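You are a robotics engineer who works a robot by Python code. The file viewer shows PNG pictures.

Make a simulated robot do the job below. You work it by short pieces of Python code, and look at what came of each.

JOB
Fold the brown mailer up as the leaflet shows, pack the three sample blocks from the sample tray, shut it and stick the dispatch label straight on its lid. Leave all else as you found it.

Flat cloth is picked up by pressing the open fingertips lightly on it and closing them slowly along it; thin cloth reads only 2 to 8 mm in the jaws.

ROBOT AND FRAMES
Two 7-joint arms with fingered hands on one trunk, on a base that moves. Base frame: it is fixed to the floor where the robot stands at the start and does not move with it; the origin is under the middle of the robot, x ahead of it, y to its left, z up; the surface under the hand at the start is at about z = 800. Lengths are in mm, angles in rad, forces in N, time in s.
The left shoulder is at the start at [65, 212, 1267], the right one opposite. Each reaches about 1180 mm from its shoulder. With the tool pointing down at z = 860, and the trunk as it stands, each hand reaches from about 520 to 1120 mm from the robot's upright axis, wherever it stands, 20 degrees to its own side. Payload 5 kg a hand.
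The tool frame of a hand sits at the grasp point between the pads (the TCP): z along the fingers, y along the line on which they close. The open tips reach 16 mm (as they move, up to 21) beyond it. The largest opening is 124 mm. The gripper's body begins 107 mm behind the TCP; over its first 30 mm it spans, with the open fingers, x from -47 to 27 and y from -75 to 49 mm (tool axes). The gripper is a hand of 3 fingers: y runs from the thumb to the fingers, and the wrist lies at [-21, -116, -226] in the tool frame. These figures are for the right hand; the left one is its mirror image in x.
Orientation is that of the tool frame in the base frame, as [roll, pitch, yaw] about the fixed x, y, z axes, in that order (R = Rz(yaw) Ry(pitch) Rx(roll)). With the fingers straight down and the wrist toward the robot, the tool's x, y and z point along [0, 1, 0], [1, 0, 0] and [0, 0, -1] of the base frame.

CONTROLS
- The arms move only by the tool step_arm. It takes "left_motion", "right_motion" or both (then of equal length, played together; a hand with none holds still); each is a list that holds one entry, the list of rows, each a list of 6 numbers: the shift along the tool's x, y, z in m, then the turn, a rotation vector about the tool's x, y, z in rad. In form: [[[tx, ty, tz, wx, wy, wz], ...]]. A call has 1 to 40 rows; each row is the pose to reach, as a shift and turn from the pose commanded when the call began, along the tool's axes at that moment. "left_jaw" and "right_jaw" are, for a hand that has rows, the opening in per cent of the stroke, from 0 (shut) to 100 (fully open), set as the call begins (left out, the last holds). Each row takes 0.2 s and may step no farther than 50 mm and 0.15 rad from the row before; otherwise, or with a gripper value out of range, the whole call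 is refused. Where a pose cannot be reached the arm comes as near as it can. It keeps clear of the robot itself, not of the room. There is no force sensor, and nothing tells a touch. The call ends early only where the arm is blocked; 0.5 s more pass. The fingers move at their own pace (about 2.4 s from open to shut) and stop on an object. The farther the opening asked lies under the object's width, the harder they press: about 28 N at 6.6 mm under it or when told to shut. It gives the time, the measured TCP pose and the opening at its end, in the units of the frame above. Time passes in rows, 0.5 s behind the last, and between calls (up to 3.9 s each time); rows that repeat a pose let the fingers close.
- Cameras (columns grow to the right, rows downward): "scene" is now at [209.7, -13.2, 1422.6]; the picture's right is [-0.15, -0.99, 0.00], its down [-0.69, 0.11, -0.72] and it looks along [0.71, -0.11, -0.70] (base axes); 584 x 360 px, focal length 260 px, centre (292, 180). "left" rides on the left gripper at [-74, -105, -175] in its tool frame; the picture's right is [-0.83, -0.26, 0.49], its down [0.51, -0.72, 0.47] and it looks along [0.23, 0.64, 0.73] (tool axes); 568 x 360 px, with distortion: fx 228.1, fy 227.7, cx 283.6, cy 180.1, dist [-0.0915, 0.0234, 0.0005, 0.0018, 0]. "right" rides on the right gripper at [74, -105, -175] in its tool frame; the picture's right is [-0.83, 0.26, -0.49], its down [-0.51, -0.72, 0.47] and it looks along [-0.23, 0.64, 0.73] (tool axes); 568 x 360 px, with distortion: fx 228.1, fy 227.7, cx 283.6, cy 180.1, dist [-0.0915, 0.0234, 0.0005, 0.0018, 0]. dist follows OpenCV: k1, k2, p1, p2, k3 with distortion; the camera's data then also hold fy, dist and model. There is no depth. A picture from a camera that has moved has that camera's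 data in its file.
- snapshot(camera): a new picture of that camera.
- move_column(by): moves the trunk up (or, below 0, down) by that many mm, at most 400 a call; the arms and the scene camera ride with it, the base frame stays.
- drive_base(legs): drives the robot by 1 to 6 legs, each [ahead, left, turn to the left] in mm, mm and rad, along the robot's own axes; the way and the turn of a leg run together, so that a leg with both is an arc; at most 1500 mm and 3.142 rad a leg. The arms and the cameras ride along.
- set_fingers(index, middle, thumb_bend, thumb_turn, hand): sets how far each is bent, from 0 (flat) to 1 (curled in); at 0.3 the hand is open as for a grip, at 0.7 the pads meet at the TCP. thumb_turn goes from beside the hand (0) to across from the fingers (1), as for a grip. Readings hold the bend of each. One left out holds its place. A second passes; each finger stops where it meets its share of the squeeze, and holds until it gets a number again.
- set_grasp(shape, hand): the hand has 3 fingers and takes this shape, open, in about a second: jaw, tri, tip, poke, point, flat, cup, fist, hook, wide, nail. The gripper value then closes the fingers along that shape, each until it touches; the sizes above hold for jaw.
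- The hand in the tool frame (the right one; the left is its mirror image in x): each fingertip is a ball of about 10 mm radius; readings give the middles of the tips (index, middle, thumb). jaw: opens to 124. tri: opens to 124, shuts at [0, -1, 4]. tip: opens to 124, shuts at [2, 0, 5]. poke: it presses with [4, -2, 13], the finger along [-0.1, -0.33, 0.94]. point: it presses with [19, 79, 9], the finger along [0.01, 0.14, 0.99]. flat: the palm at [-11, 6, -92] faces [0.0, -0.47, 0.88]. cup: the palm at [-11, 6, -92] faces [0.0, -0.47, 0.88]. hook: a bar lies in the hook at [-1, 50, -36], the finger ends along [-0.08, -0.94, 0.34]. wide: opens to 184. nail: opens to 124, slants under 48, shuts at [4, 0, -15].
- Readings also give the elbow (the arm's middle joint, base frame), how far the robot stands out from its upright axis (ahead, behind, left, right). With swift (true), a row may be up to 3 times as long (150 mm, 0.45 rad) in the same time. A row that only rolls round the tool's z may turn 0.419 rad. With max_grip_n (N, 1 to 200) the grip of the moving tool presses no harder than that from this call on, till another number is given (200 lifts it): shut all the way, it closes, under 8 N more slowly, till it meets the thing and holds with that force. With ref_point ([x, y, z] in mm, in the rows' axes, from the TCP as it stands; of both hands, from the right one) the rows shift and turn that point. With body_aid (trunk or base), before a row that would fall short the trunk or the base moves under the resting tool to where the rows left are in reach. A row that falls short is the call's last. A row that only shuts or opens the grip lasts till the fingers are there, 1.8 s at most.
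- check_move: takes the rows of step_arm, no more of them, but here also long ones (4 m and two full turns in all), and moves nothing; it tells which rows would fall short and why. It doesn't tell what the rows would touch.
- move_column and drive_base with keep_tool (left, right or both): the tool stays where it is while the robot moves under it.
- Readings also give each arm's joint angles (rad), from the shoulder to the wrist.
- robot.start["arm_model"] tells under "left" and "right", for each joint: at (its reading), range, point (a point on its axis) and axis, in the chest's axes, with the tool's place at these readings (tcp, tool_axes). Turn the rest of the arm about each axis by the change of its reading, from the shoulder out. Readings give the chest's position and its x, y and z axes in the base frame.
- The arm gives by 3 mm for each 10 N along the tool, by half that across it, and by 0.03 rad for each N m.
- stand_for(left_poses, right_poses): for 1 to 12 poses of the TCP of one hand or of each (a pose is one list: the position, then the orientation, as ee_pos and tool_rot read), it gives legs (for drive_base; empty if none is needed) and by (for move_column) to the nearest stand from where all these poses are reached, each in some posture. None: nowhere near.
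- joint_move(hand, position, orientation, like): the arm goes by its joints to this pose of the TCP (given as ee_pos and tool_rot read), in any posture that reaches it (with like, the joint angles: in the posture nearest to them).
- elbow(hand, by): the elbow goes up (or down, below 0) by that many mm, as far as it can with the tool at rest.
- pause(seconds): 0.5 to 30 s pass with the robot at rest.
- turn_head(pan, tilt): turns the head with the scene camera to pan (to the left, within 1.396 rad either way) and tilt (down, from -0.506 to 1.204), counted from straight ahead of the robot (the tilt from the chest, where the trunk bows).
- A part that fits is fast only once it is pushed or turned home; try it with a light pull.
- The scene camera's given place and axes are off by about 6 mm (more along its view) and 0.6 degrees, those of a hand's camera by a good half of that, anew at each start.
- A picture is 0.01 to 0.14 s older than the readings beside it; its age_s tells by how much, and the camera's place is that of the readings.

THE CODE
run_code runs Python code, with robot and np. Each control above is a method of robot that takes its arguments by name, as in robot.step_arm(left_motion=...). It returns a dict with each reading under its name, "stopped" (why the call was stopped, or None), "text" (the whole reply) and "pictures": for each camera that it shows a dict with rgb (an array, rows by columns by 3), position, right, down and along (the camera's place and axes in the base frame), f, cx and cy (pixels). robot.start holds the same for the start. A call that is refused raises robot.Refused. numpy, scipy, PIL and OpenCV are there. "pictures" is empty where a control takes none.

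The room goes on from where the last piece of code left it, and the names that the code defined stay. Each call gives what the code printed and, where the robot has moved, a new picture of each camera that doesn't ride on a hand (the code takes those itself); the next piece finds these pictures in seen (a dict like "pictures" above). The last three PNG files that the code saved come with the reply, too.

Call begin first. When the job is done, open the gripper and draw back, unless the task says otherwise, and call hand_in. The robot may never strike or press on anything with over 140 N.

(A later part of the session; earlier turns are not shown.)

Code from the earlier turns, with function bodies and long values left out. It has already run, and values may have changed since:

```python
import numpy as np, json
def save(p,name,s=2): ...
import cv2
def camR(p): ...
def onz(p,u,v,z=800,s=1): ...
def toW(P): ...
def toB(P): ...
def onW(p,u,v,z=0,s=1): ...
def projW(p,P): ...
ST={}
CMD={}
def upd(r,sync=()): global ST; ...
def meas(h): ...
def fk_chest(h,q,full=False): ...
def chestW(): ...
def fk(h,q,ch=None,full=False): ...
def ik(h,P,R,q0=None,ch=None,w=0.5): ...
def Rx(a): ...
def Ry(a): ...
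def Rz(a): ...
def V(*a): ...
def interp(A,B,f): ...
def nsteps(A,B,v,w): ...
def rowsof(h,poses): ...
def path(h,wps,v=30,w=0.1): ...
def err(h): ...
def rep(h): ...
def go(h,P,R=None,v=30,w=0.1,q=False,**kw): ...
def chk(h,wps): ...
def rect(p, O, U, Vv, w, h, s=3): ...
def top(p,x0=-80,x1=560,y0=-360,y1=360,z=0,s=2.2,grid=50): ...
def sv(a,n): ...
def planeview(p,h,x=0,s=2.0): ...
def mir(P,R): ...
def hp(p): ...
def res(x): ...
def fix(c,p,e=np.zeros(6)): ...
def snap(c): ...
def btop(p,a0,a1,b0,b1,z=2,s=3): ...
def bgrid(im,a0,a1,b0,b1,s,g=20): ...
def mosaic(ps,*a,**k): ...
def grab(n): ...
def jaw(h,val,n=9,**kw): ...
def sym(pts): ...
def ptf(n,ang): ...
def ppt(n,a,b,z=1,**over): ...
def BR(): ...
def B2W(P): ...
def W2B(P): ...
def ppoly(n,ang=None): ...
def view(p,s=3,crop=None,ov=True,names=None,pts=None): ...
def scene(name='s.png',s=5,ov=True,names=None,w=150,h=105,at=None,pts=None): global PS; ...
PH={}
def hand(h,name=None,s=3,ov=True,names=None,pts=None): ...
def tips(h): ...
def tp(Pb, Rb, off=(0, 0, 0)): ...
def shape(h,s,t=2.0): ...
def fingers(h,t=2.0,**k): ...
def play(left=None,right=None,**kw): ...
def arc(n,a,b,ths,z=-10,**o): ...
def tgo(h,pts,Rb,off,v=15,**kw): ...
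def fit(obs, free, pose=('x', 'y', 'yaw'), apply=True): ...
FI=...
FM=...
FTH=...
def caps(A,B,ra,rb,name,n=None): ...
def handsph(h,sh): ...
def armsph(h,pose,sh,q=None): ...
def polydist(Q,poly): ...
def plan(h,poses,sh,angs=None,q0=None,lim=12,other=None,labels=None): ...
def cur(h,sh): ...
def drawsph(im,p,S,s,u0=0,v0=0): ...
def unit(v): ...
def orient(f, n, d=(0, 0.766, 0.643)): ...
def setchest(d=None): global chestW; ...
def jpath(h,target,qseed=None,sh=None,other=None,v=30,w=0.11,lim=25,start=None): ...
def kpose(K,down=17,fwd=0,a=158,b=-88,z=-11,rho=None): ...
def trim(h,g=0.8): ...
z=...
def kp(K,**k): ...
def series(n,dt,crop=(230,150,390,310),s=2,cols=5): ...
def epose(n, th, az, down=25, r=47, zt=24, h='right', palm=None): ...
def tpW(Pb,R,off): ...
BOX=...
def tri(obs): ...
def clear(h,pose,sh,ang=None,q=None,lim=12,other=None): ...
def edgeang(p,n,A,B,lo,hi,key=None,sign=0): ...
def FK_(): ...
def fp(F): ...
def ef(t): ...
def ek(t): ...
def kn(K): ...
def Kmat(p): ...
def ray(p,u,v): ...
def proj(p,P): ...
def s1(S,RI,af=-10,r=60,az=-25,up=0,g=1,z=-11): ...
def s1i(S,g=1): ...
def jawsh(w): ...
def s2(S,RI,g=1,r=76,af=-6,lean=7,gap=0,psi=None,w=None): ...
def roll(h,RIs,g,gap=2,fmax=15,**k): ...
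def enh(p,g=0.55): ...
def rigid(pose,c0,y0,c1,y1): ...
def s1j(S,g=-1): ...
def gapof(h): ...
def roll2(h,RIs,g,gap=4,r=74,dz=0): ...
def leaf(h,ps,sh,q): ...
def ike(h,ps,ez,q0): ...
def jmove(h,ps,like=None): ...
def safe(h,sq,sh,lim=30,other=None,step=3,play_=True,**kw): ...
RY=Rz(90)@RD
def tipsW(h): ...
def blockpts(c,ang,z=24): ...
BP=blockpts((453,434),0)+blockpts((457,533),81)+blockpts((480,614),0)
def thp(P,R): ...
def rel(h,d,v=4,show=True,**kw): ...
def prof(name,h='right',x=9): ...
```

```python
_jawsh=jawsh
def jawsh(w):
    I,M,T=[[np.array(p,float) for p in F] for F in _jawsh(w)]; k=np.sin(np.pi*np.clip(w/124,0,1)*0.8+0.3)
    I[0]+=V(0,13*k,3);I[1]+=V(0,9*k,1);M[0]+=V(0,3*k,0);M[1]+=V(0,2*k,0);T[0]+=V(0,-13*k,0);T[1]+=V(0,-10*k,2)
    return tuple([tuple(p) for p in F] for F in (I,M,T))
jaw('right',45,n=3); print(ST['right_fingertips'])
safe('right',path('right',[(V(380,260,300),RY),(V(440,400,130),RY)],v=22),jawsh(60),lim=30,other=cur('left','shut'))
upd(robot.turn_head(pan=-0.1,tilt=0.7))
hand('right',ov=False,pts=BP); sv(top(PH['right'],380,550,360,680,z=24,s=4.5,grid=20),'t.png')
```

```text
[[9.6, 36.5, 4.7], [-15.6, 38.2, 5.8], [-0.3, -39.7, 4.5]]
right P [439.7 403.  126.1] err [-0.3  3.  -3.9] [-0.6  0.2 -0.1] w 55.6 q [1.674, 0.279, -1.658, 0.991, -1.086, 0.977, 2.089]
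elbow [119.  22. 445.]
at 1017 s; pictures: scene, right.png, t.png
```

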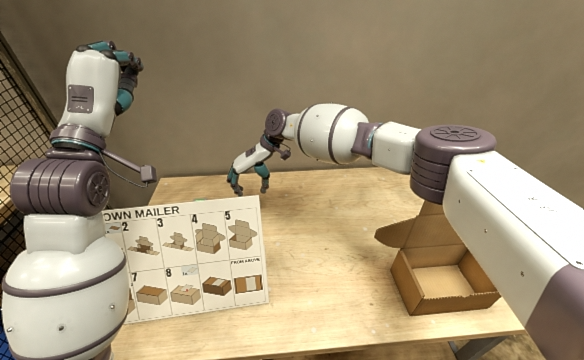

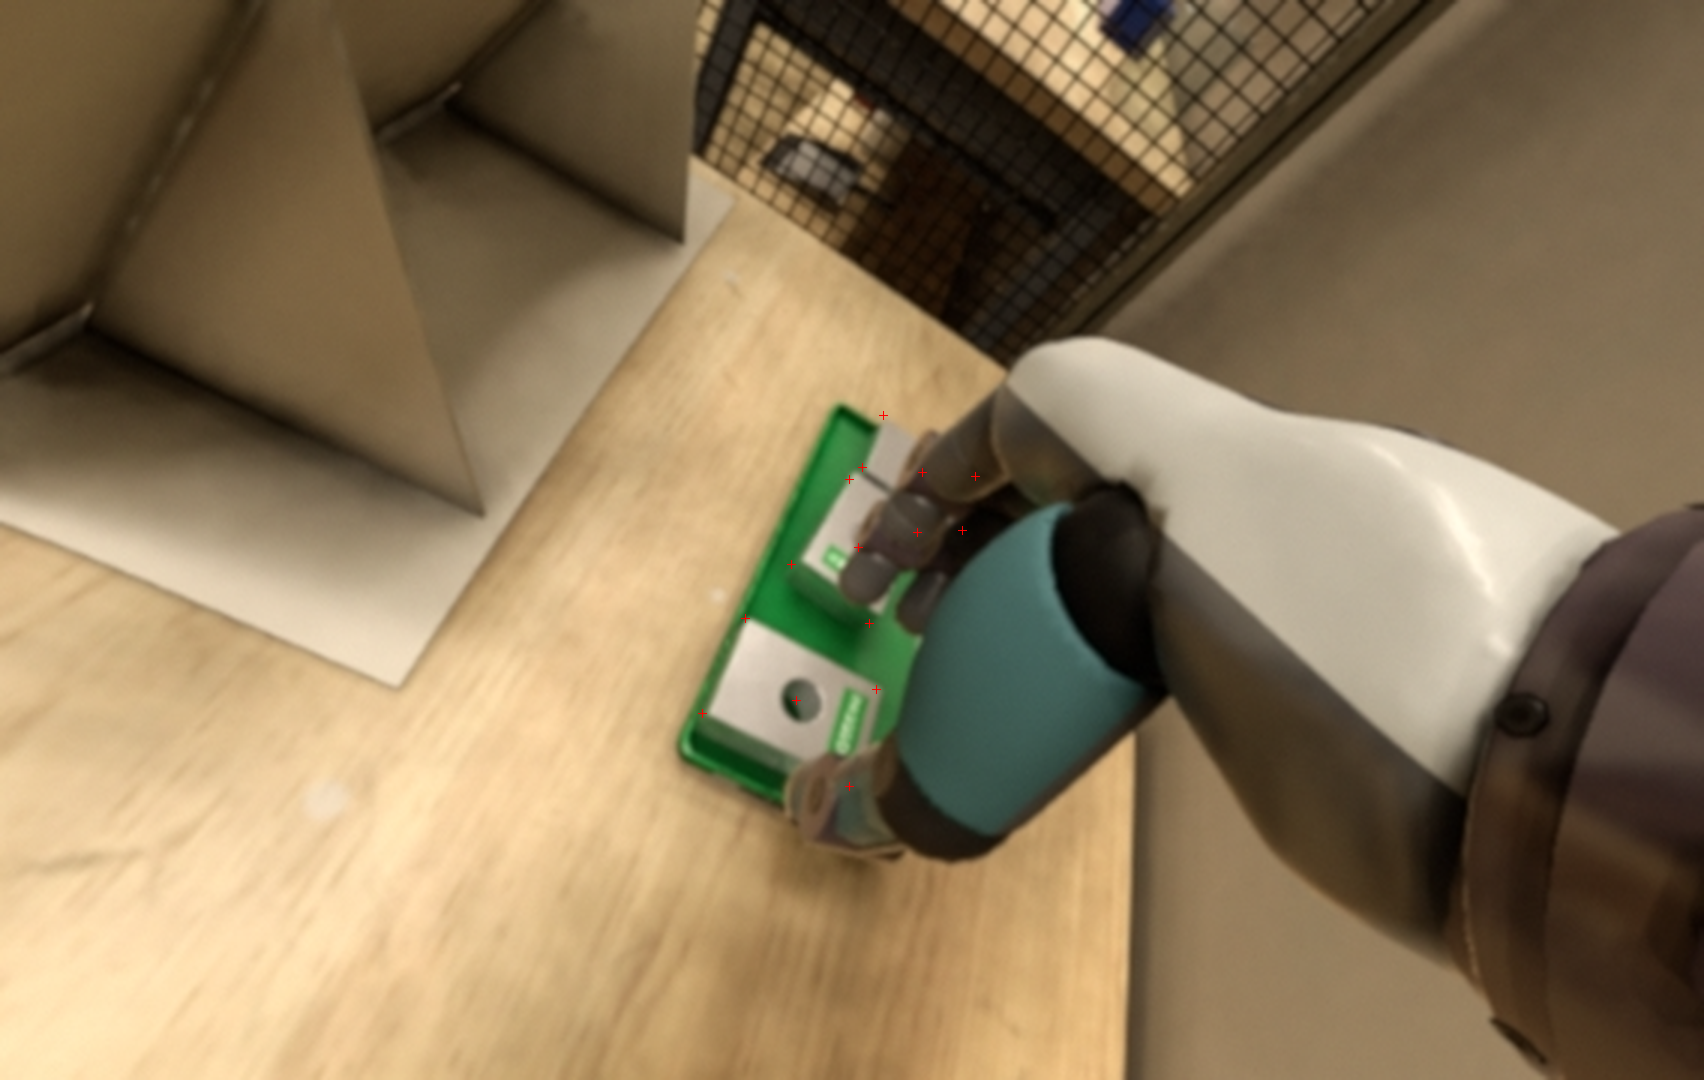

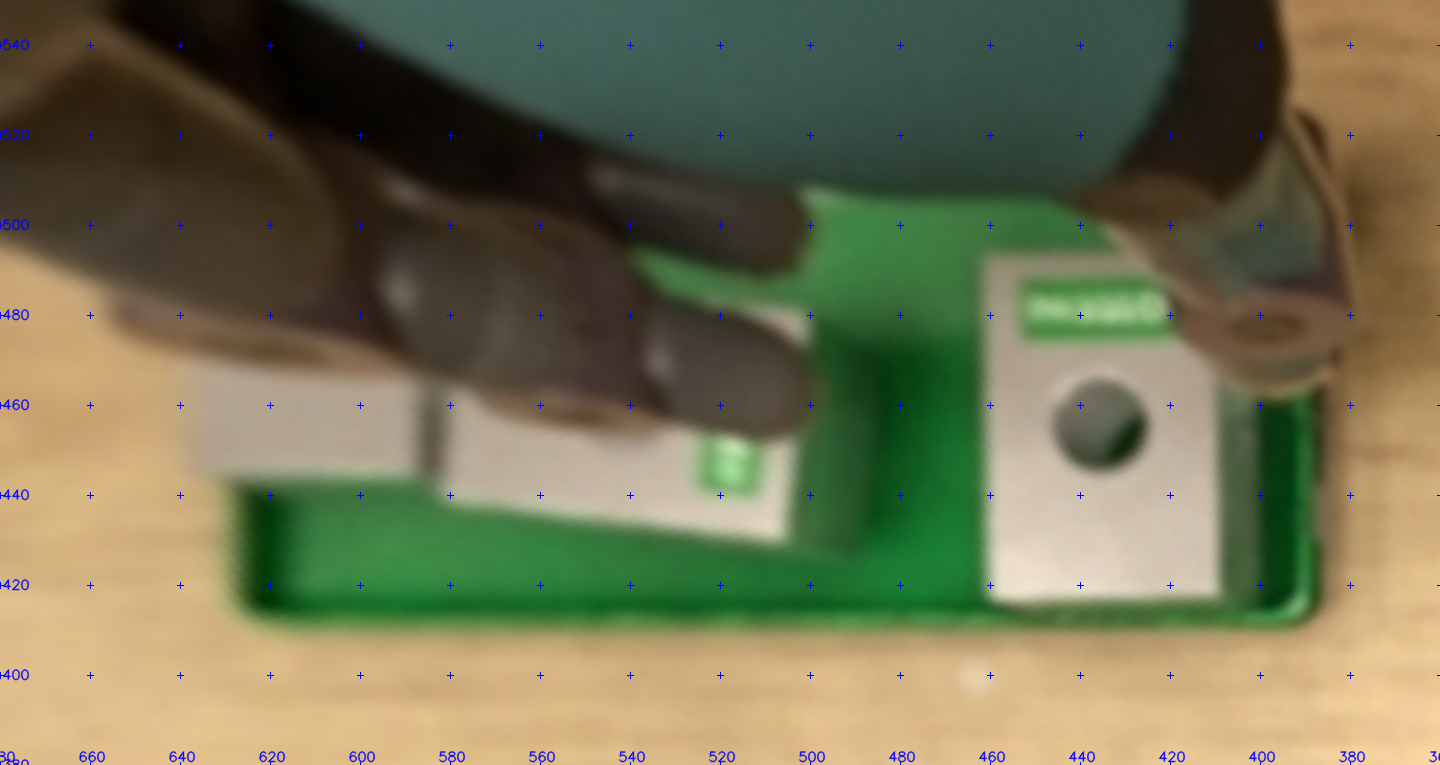

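```python
def servo(h,P,R=None,tol=1.2,n=4,g=0.8,v=5,maxoff=8):
    # bring the measured TCP to P in free air
    P=np.array(P,float); R=CMD[h][1] if R is None else R
    e=P-meas(h)[0]
    go(h,CMD[h][0]+e,R,v=v,q=True)
    for i in range(n):
        e=P-meas(h)[0]
        if np.abs(e).max()<tol: break
        if np.abs(CMD[h][0]+g*e-P).max()>maxoff: print('servo: blocked?',e.round(1),(CMD[h][0]-P).round(1)); return False
        go(h,CMD[h][0]+g*e,R,v=v,q=True)
    print(h,'servo e',(meas(h)[0]-P).round(1),'off',(CMD[h][0]-P).round(1)); return True
def down(h,z,step=4,lim=3.0):
    # lower until measured TCP z, stop when it lags the command
    z0=meas(h)[0][2]; c0=CMD[h][0][2]
    while meas(h)[0][2]>z+0.6:
        rel(h,(0,0,-min(step,meas(h)[0][2]-z)),4,show=False)
        lag=(c0-CMD[h][0][2])-(z0-meas(h)[0][2])
        if lag>lim: print('contact at',meas(h)[0].round(1),'lag',round(lag,1)); return False
    return True
go('right',V(447,434,70),RY,v=15); servo('right',V(447,436.5,45),RY); print(tipsW('right'))
down('right',26.5); print(tipsW('right'),err('right'))
hand('right',ov=False,pts=BP)
```

```text
right P [445.6 436.4  67.5] err [-1.4  2.4 -2.5] [-0.6  0.1 -0.1] w 55.6 q [1.6, 0.166, -1.653, 0.827, -1.086, 0.956, 2.012]
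right servo e [-0.1  0.8  0.1] off [ 1.8 -1.3  2.7]
[[437.4 473.8  40. ]
 [462.6 475.4  38.9]
 [445.9 399.7  41.2]]
contact at [447.7 436.1  28.6] lag 4.0
[[438.2 472.6  23.3]
 [464.1 472.7  23.3]
 [447.6 397.5  25.5]] (array([-1.1,  0.9,  1.4]), array([-1. ,  0. , -0.1]))
at 1025 s; pictures: scene, right.png
```

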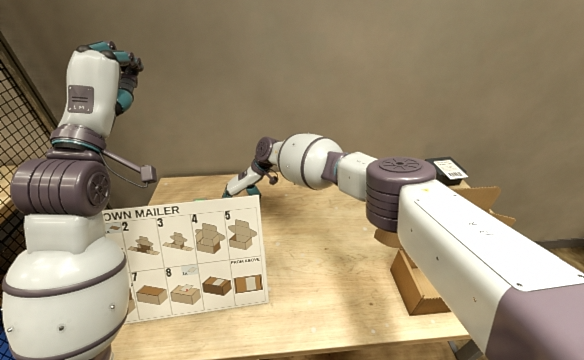

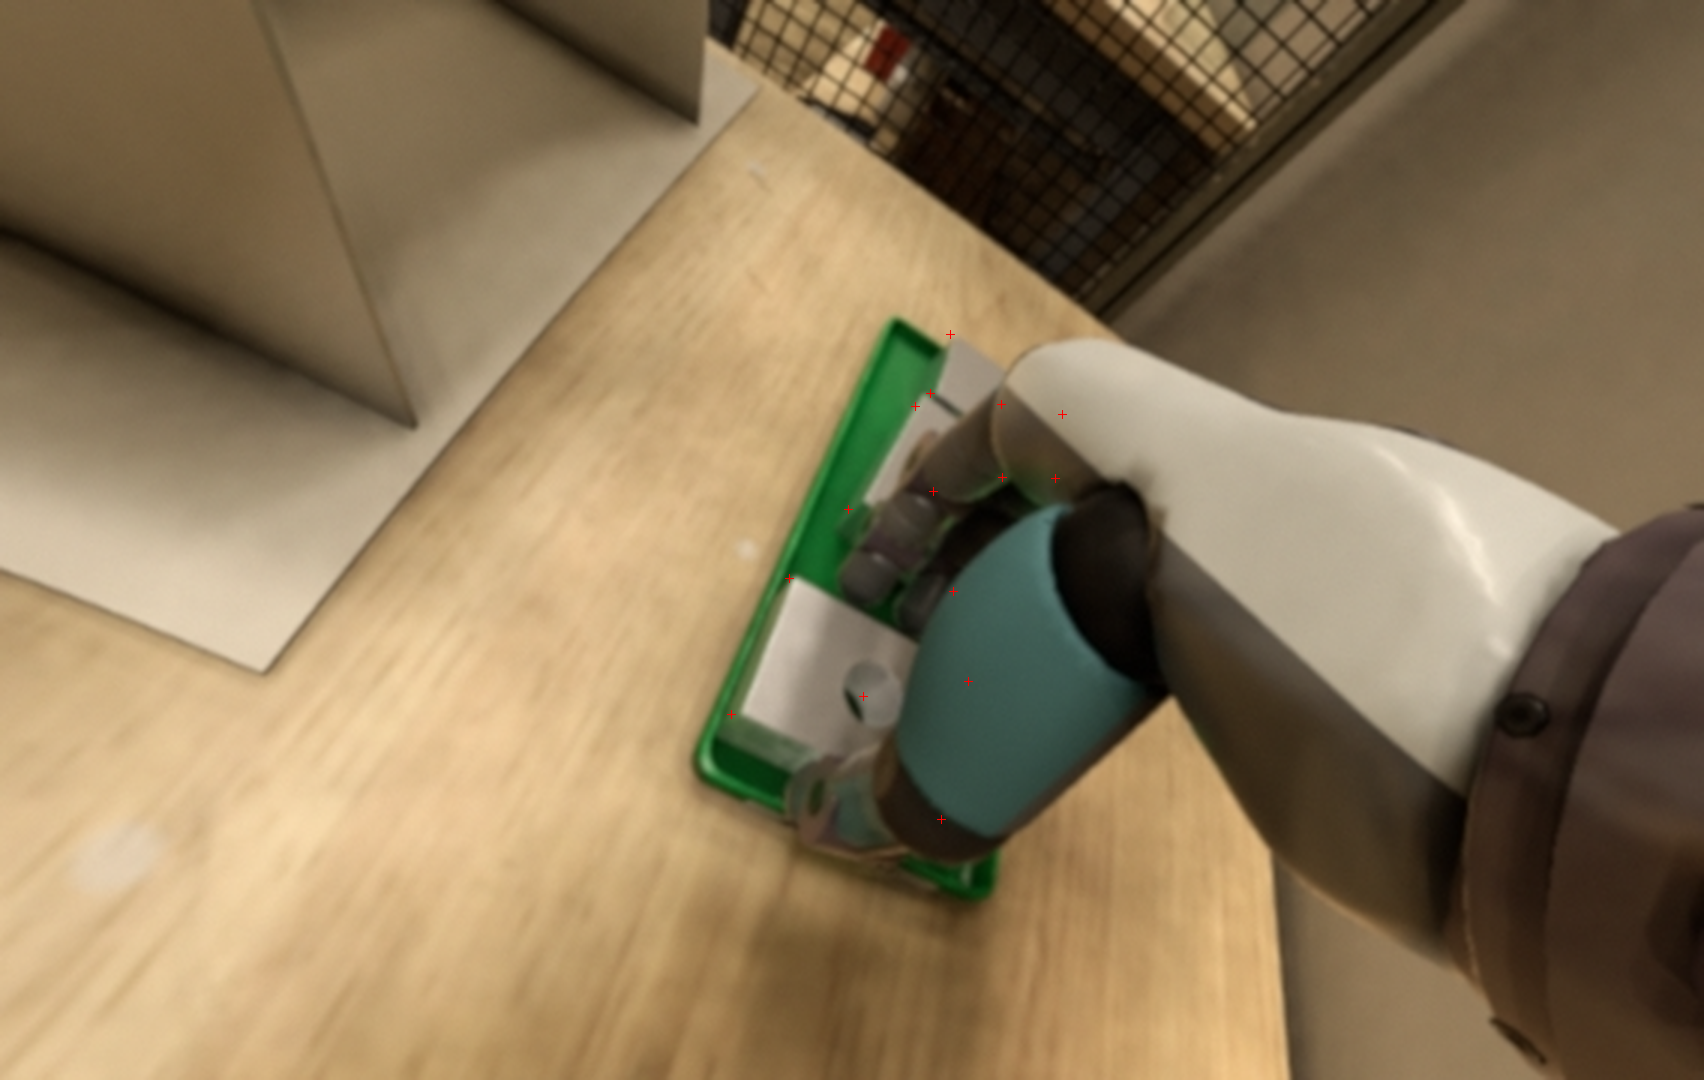

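```python
rel('right',(0,0,1),2); rel('right',(0,5,0),2); rel('right',(0,5,0),2)
down('right',21,step=2.5,lim=3.5); print(tipsW('right'),err('right'))
hand('right',ov=False,pts=BP)
```

```text
right [[438.8, 473.4, 23.7], [464.7, 473.5, 23.7], [448.7, 398.6, 26.6]] err [-0.6  1.7  0.8]
right [[438.1, 477.5, 23.3], [463.9, 478.4, 22.7], [447.6, 400.4, 24.6]] err [-1.3  0.8  0.5]
right [[437.3, 482.8, 21.1], [462.8, 483.0, 20.7], [446.3, 408.6, 23.3]] err [-2.   1.1 -2.1]
[[437.2 483.5  16.6]
 [462.4 485.   16.4]
 [446.8 407.2  19.1]] (array([-2.1,  1.8, -1.8]), array([-0.4,  0.1, -0.2]))
at 1029 s; pictures: scene, right.png
```

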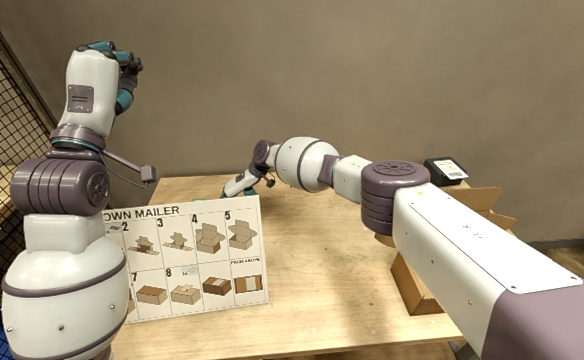

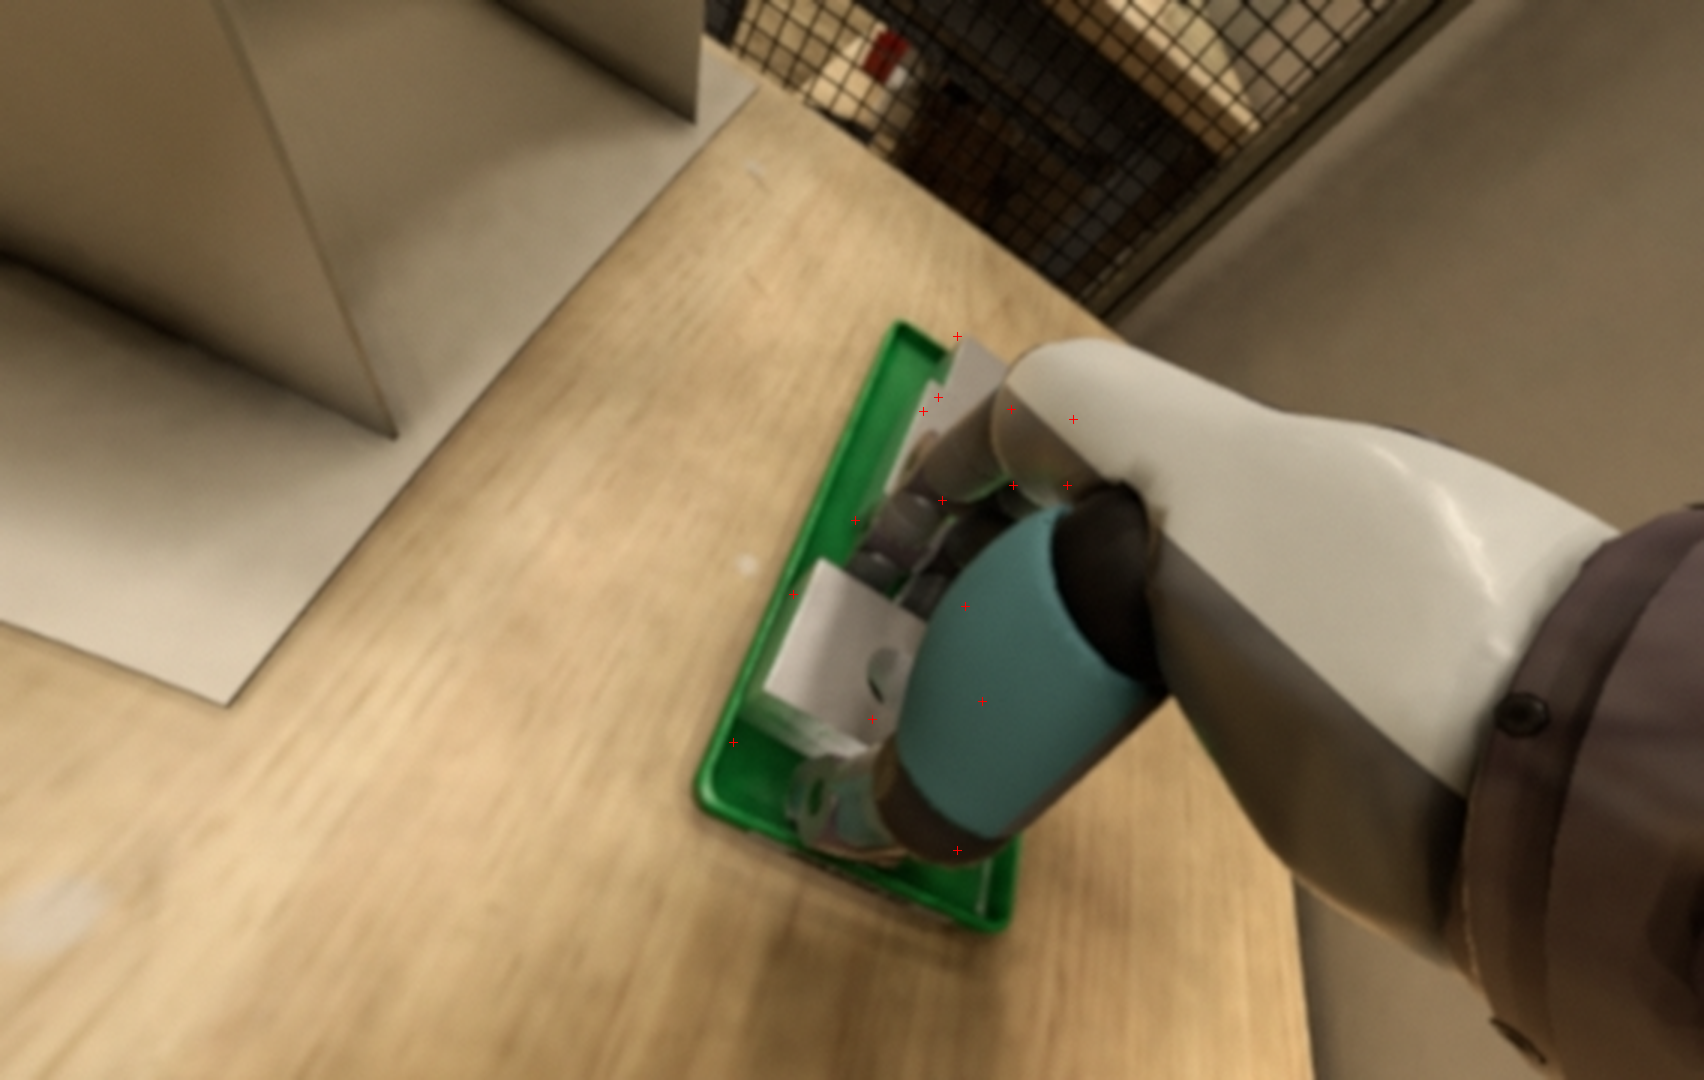

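```python
rel('right',(0,1.5,-1.5),2)
print(jaw('right',0,n=6,max_grip_n=22),ST['right_fingertips'],tipsW('right').tolist(),err('right'))
rel('right',(0,0,10),3); rel('right',(0,0,20),6); print(ST['right_grip_width'],ST['right_fingertips'])
hand('right',ov=False)
```

```text
right [[436.3, 485.5, 15.1], [461.5, 487.0, 14.9], [445.6, 409.2, 17.6]] err [-3.2  2.3 -1.8]
43.2 [[7.6, 30.2, 5.0], [-16.2, 29.7, 4.8], [0.0, -34.2, 2.8]] [[438.9, 481.4, 15.6], [462.7, 480.8, 15.8], [446.3, 417.0, 18.2]] (array([-2.4,  4.4, -1. ]), array([-0.4,  0.2, -0.2]))
right [[441.1, 478.8, 24.3], [464.9, 478.2, 24.5], [448.3, 414.4, 27.2]] err [-0.3  1.9 -2.2]
right [[440.0, 479.4, 44.1], [463.8, 478.8, 44.3], [448.1, 414.9, 46.8]] err [-1.4  2.5 -2.4]
42.6 [[7.6, 30.2, 5.0], [-16.2, 29.7, 4.8], [-0.9, -34.3, 3.0]]
at 1034 s; pictures: scene, right.png
```

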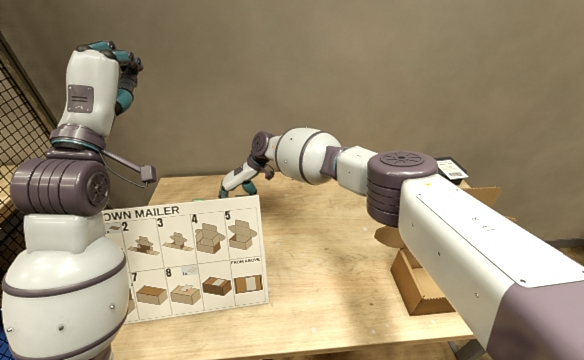

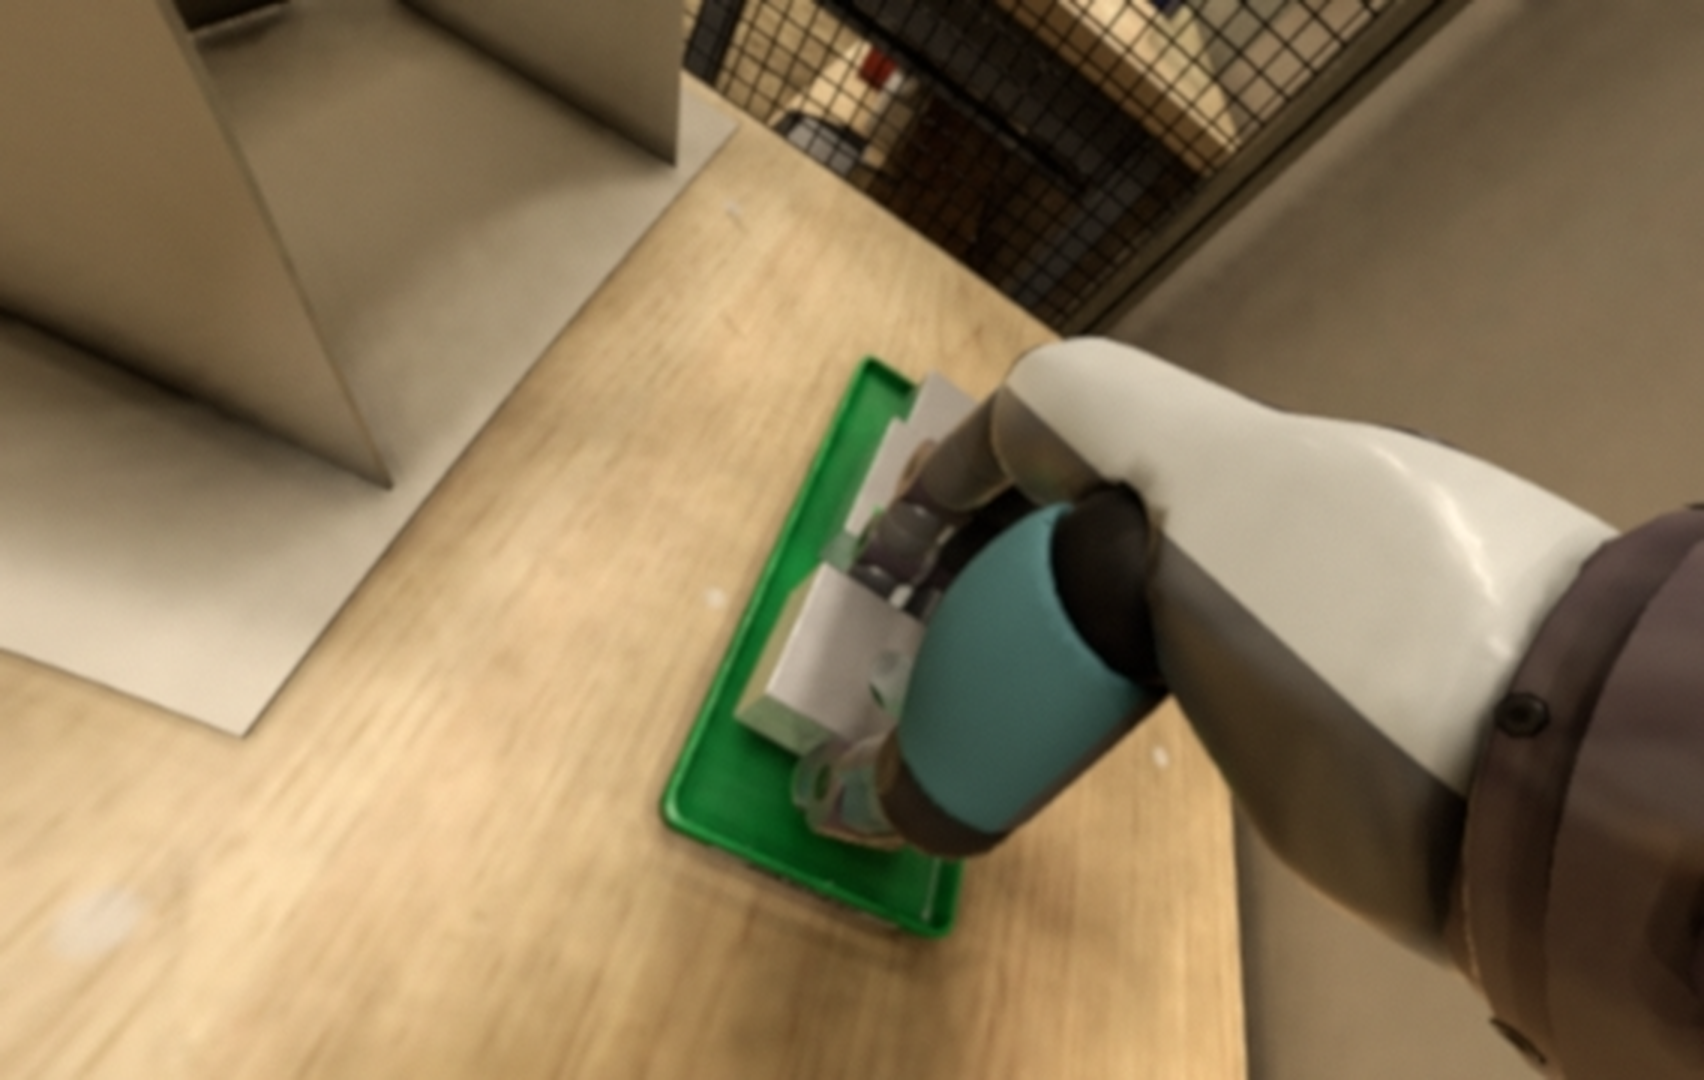

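```python
def intool(h,p,u,v,zt,s=3):
    P,R=meas(h); C=toW(p['position']); d=toW(p['position']+ray(p,(u+.5)/s-.5,(v+.5)/s-.5))-C
    C=(C-P)@R; d=d@R; return C+d*(zt-C[2])/d[2]
print(intool('right',PH['right'],822,561,-3.5).round(1),intool('right',PH['right'],764,690,-3.5).round(1),intool('right',PH['right'],735,714,18.5).round(1))
rel('right',(0,-10,90),15)
wps=[(V(400,300,260),RY),(V(250,200,290),RY),(V(90,120,280),RY),tp(V(-14,20,200),RY),tp(V(-14,20,150),RY)]
safe('right',path('right',wps,v=20),jawsh(48),lim=8,other=cur('left','shut'),play_=False)
```

```text
[25.1 30.5 -3.5] [ 27.  -20.3  -3.5] [ 27.1 -21.1  18.5]
right [[441.3, 468.3, 133.3], [465.1, 467.6, 133.5], [449.4, 403.7, 136.0]] err [-0.1  1.4 -3.2]
ok
at 1036 s; pictures: scene
```

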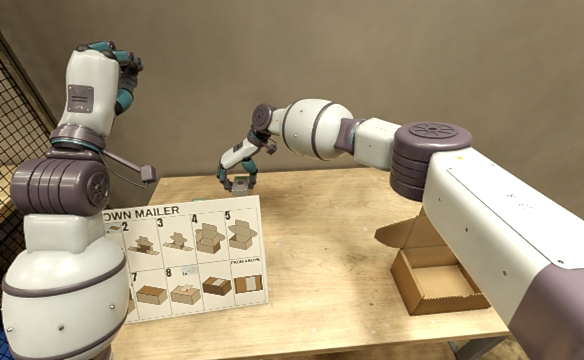

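```python
safe('right',path('right',wps,v=20),jawsh(48),lim=8,other=cur('left','shut'))
print(ST['right_grip_width'])
upd(robot.turn_head(pan=-0.65,tilt=0.85))
plan('right',[tp(V(-14,20,z),RY) for z in (100,60,21)],jawsh(58),lim=15)
scene(); hand('right')
```

```text
right P [ 98.8 -99.  152.2] err [-2.2  1.   2.2] [-0.5  0.2 -0.3] w 42.2 q [1.648, 1.506, -1.696, 1.915, -1.038, 1.063, 1.744]
elbow [-272. -360.  517.]
42.2
0 e0 [ 1.6  1.5 -1.7  1.9 -1.   1.   1.7] el [-257. -356.  507.] T/wrist:15
1 e0 [ 1.5  1.4 -1.8  1.8 -1.   0.9  1.6] el [-242. -353.  497.] Il/mid2:5 Rl/mid2:5 Sl/mid2:12 T/wrist:12 eKl/mid2:14 eFl/mid2:15
2 e0 [ 1.5  1.4 -1.8  1.8 -1.   0.9  1.5] el [-227. -348.  485.] base/idx3:4 base/mid3:4 Il/mid2:5 base/th3:5 table/idx3:6 table/mid3:6 table/th3:7 T/wrist:10 eKl/mid2:10 L/wrist:11 eFl/mid2:11 Sl/mid2:12 Wr/wrist:13
at 1047 s; pictures: scene, s.png, right.png
```

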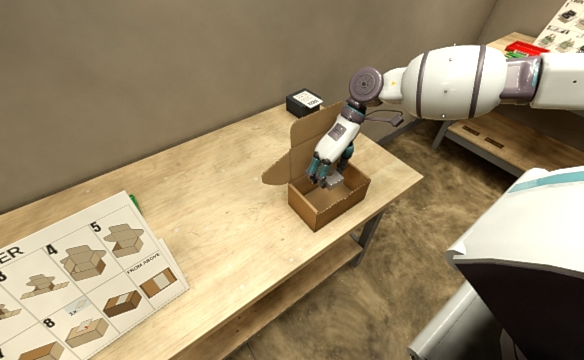

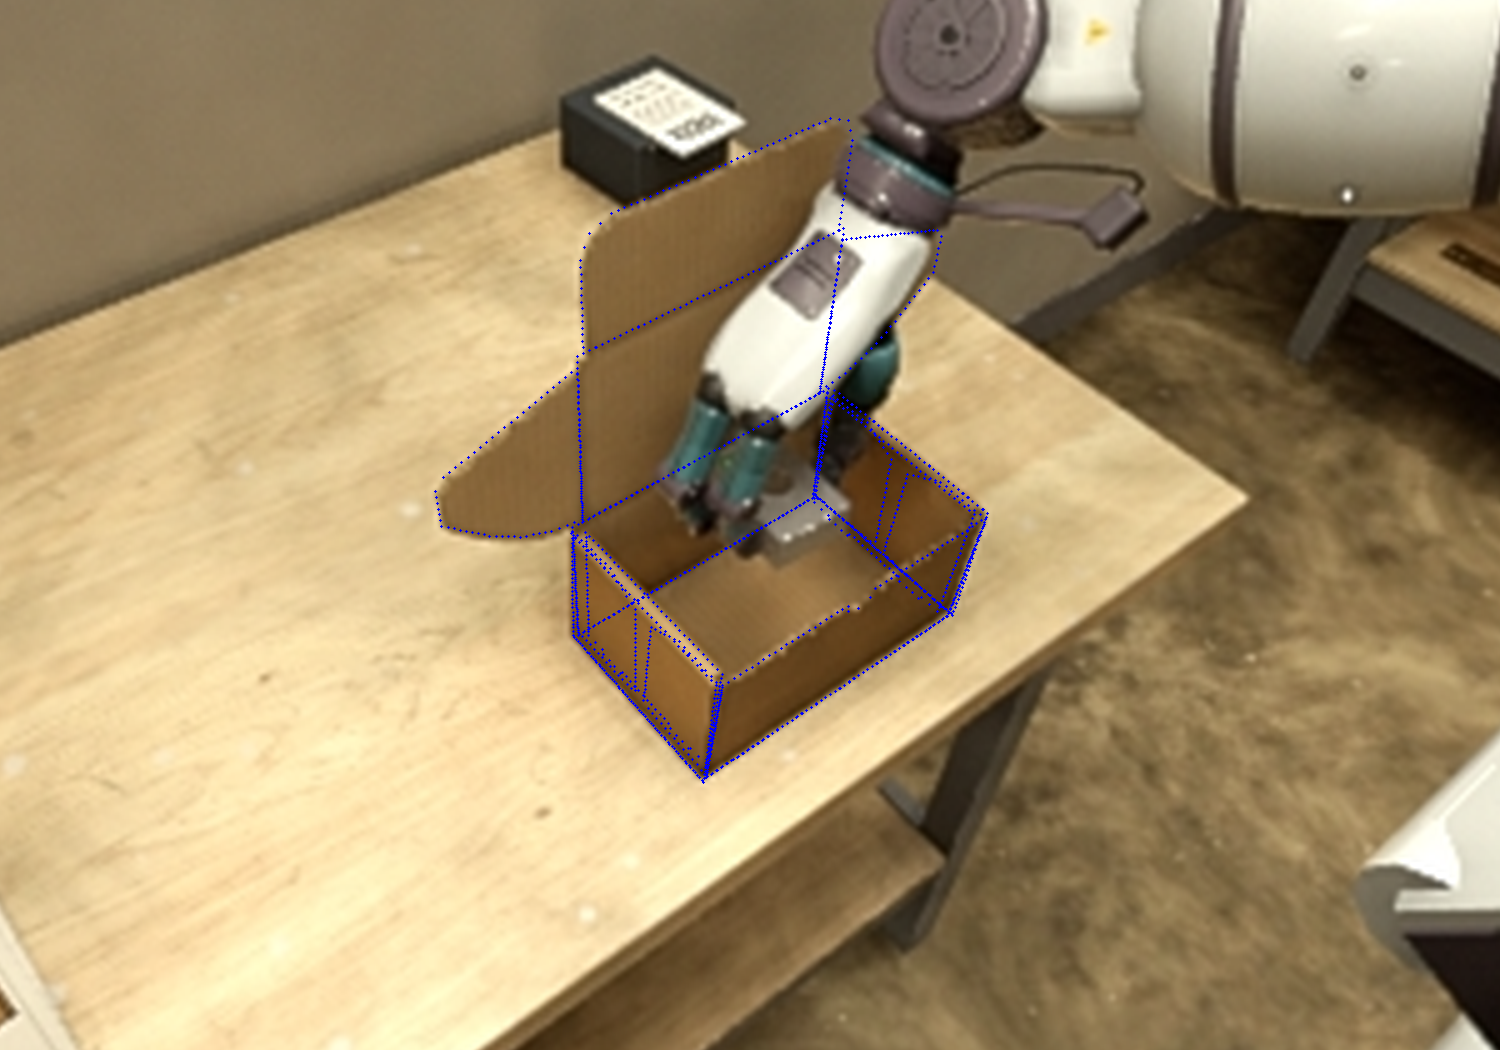

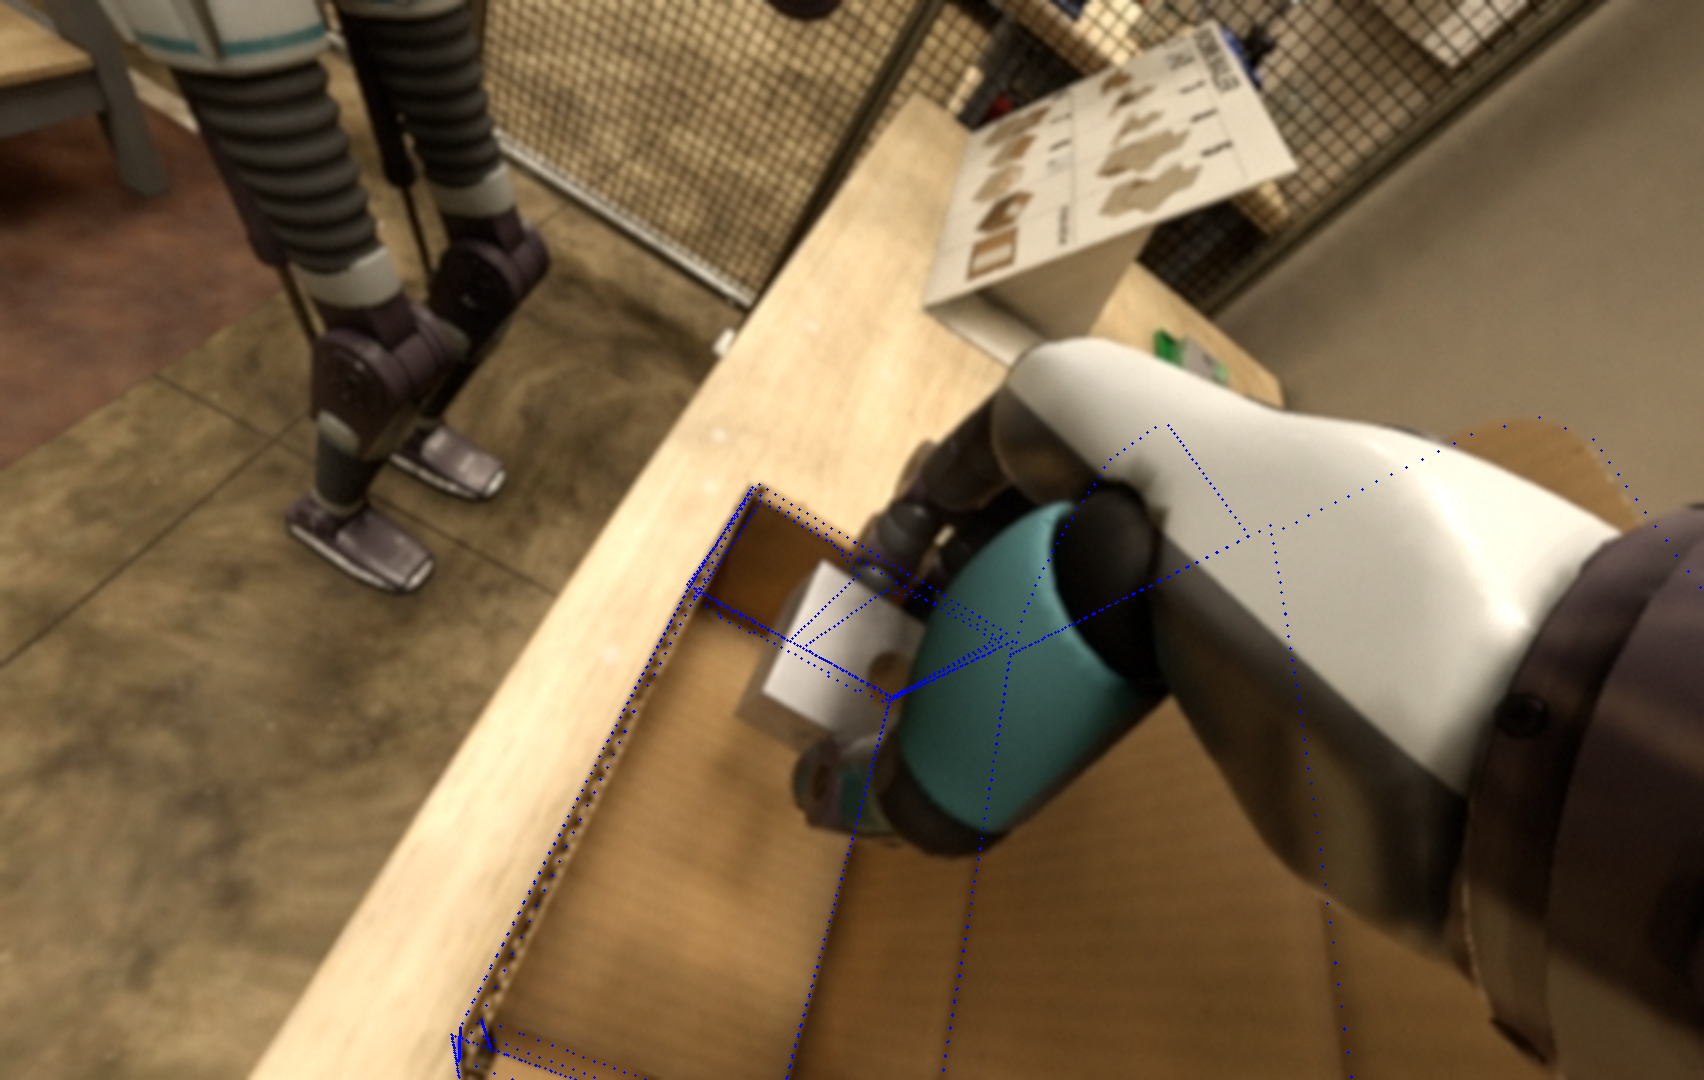

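```python
go('right',*tp(V(-14,19,60),RY),v=15); servo('right',B2W([-14,19,36]),RY)
down('right',17,step=3,lim=2.5); print(tips('right'),err('right'))
jaw('right',45,n=4,max_grip_n=200); print(tips('right'))
hand('right')
```

```text
right P [ 98.2 -99.4  62.9] err [-2.8  1.6  2.9] [-0.5  0.2 -0.3] w 42.2 q [1.517, 1.436, -1.737, 1.829, -1.03, 0.93, 1.63]
right servo e [0.1 0.1 1. ] off [ 3.4 -3.4 -2.1]
contact at [ 103.9 -103.    20.5] lag 3.9
[[-20.7  47.9  15.9]
 [  5.5  46.2  15.2]
 [-11.4 -16.7  17.4]] (array([-0.6,  1.4,  7. ]), array([-0.4,  0.1, -0.1]))
[[-19.8  56.1  13.8]
 [  5.2  56.3  14.2]
 [-11.8 -21.5  14.6]]
at 1057 s; pictures: scene, right.png
```

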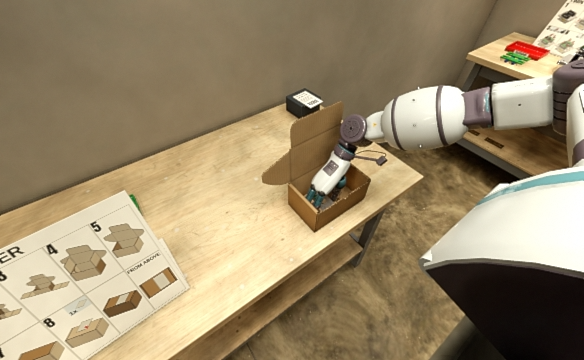

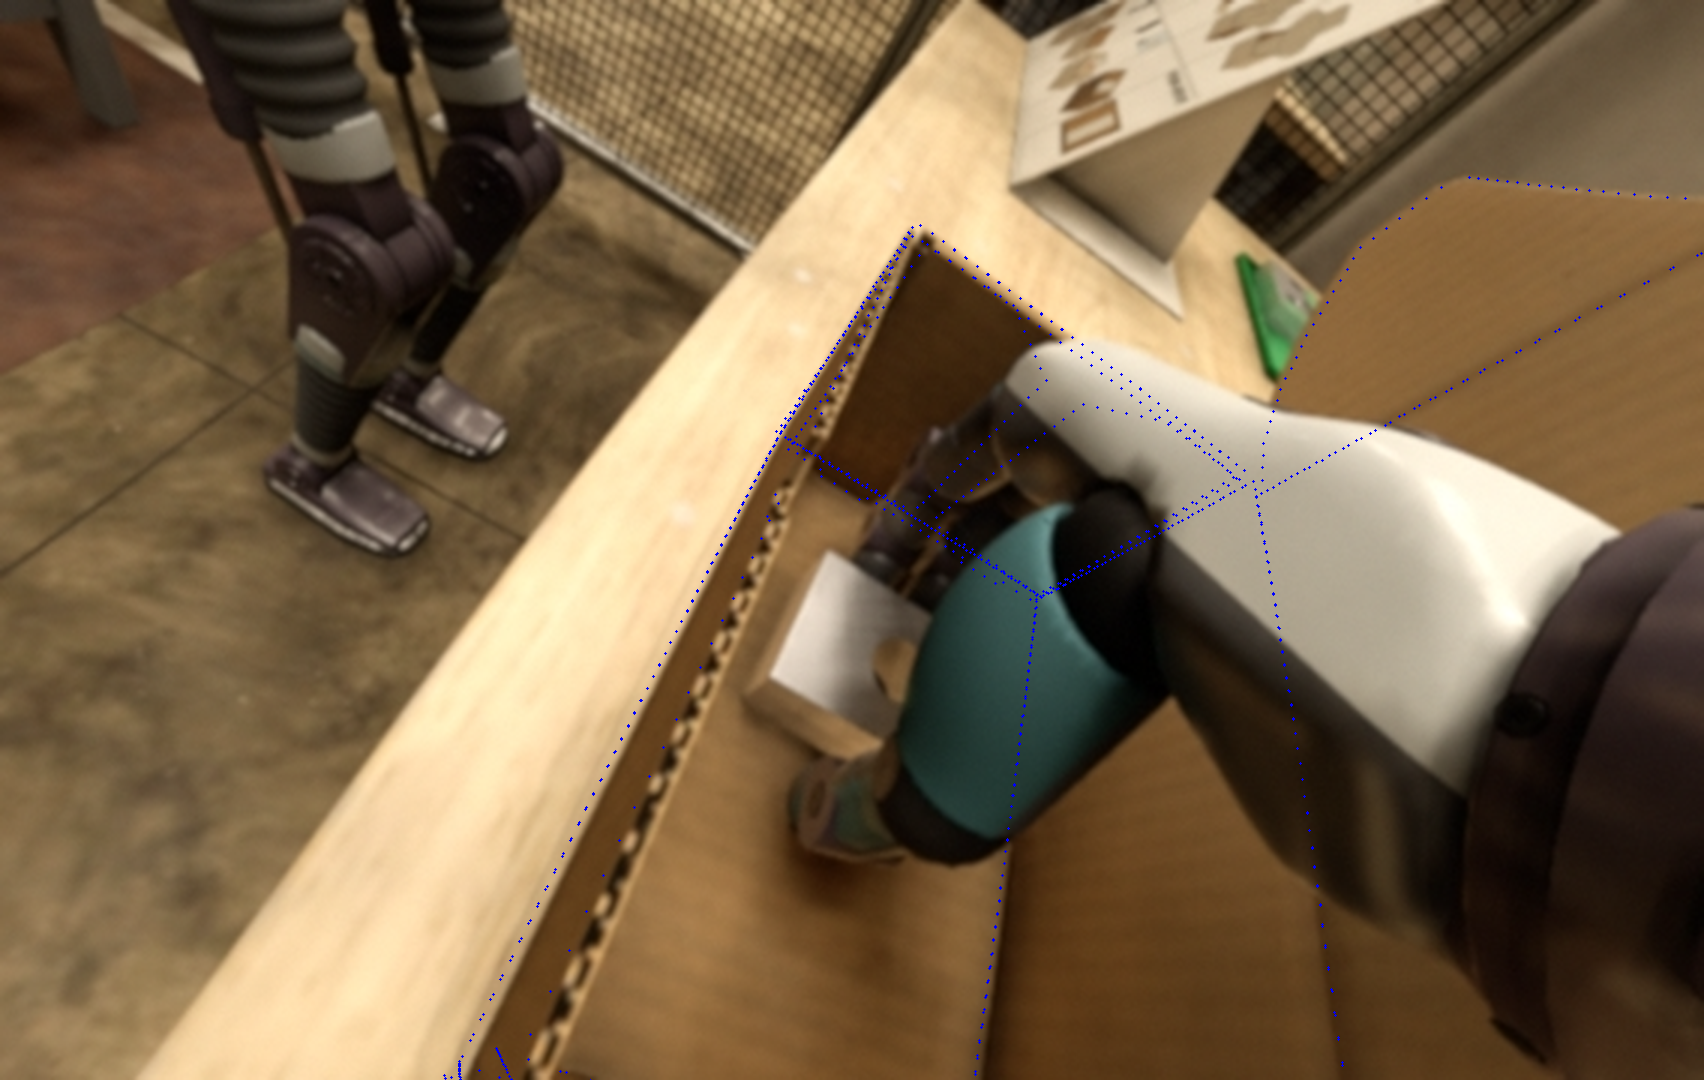

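```python
BOX['c'][0]+=2
RL=Ry(-8)@RY
rel('right',(0,0,6),3)
P=CMD['right'][0]; play(right=path('right',[(P,RL)],w=0.03)); print(tips('right'),err('right'))
print(jaw('right',0,n=5,max_grip_n=15),tips('right').tolist())
rel('right',(0,0,5),3)
plan('right',[tp(V(11,22,24),RL)],jawsh(58),lim=15)
servo('right',B2W([11,22,24]),RL,v=4)
down('right',20.3,step=2,lim=2); print(tips('right'),err('right'))
jaw('right',45,n=4,max_grip_n=200); print(tips('right'))
rel('right',(-4,-2,30),6); rel('right',(-22,-10,80),15)
hand('right'); sv(btop(PH['right'],-80,80,-120,120,z=24,s=5),'t.png')
```

```text
right [[94.0, -62.3, 16.9], [117.1, -64.4, 17.3], [100.8, -139.9, 19.2]] err [-2.4  3.6  2.9]
[[-21.5  56.5  17.5]
 [  1.4  54.4  21.1]
 [-15.1 -21.1  20.6]] (array([-1.7,  2.4,  4.5]), array([-0.5, -0.1, -0.3]))
45.9 [[-22.56267297123341, 51.560699941091, 17.35069080135042], [2.092477735292036, 50.354220413552355, 21.518178148439606], [-13.66222404327425, -15.863397886632669, 20.80656131373065]]
right [[94.4, -68.1, 20.1], [119.2, -69.8, 22.9], [103.3, -135.5, 23.6]] err [-1.7  2.6  1.8]
0 e0 [ 1.4  1.4 -1.7  1.8 -1.   0.8  1.5] el [-235. -349.  482.] Il/mid2:3 base/idx3:6 eKl/mid2:7 base/th3:8 table/idx3:8 base/mid3:9 Sl/mid2:10 table/th3:10 table/mid3:11 Rl/mid1:14
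right servo e [ 0.5 -0.9  0.4] off [ 2.7 -2.3 -1.9]
contact at [128.4 -98.7  23.1] lag 2.7
[[  3.1  54.9  17. ]
 [ 27.4  53.8  21.1]
 [ 12.  -12.5  20.3]] (array([-2.4,  1.6,  5. ]), array([-0.4, -0.1, -0.3]))
[[  5.   56.4  13.2]
 [ 29.5  56.   18.3]
 [ 12.8 -18.7  18.3]]
right [[116.6, -63.0, 43.4], [141.1, -63.4, 48.5], [124.8, -139.3, 48.3]] err [-2.4  2.2  2.7]
right [[94.7, -71.8, 124.3], [119.1, -72.2, 129.4], [102.8, -148.1, 129.2]] err [-2.3  3.4  3.6]
at 1071 s; pictures: scene, right.png, t.png
```

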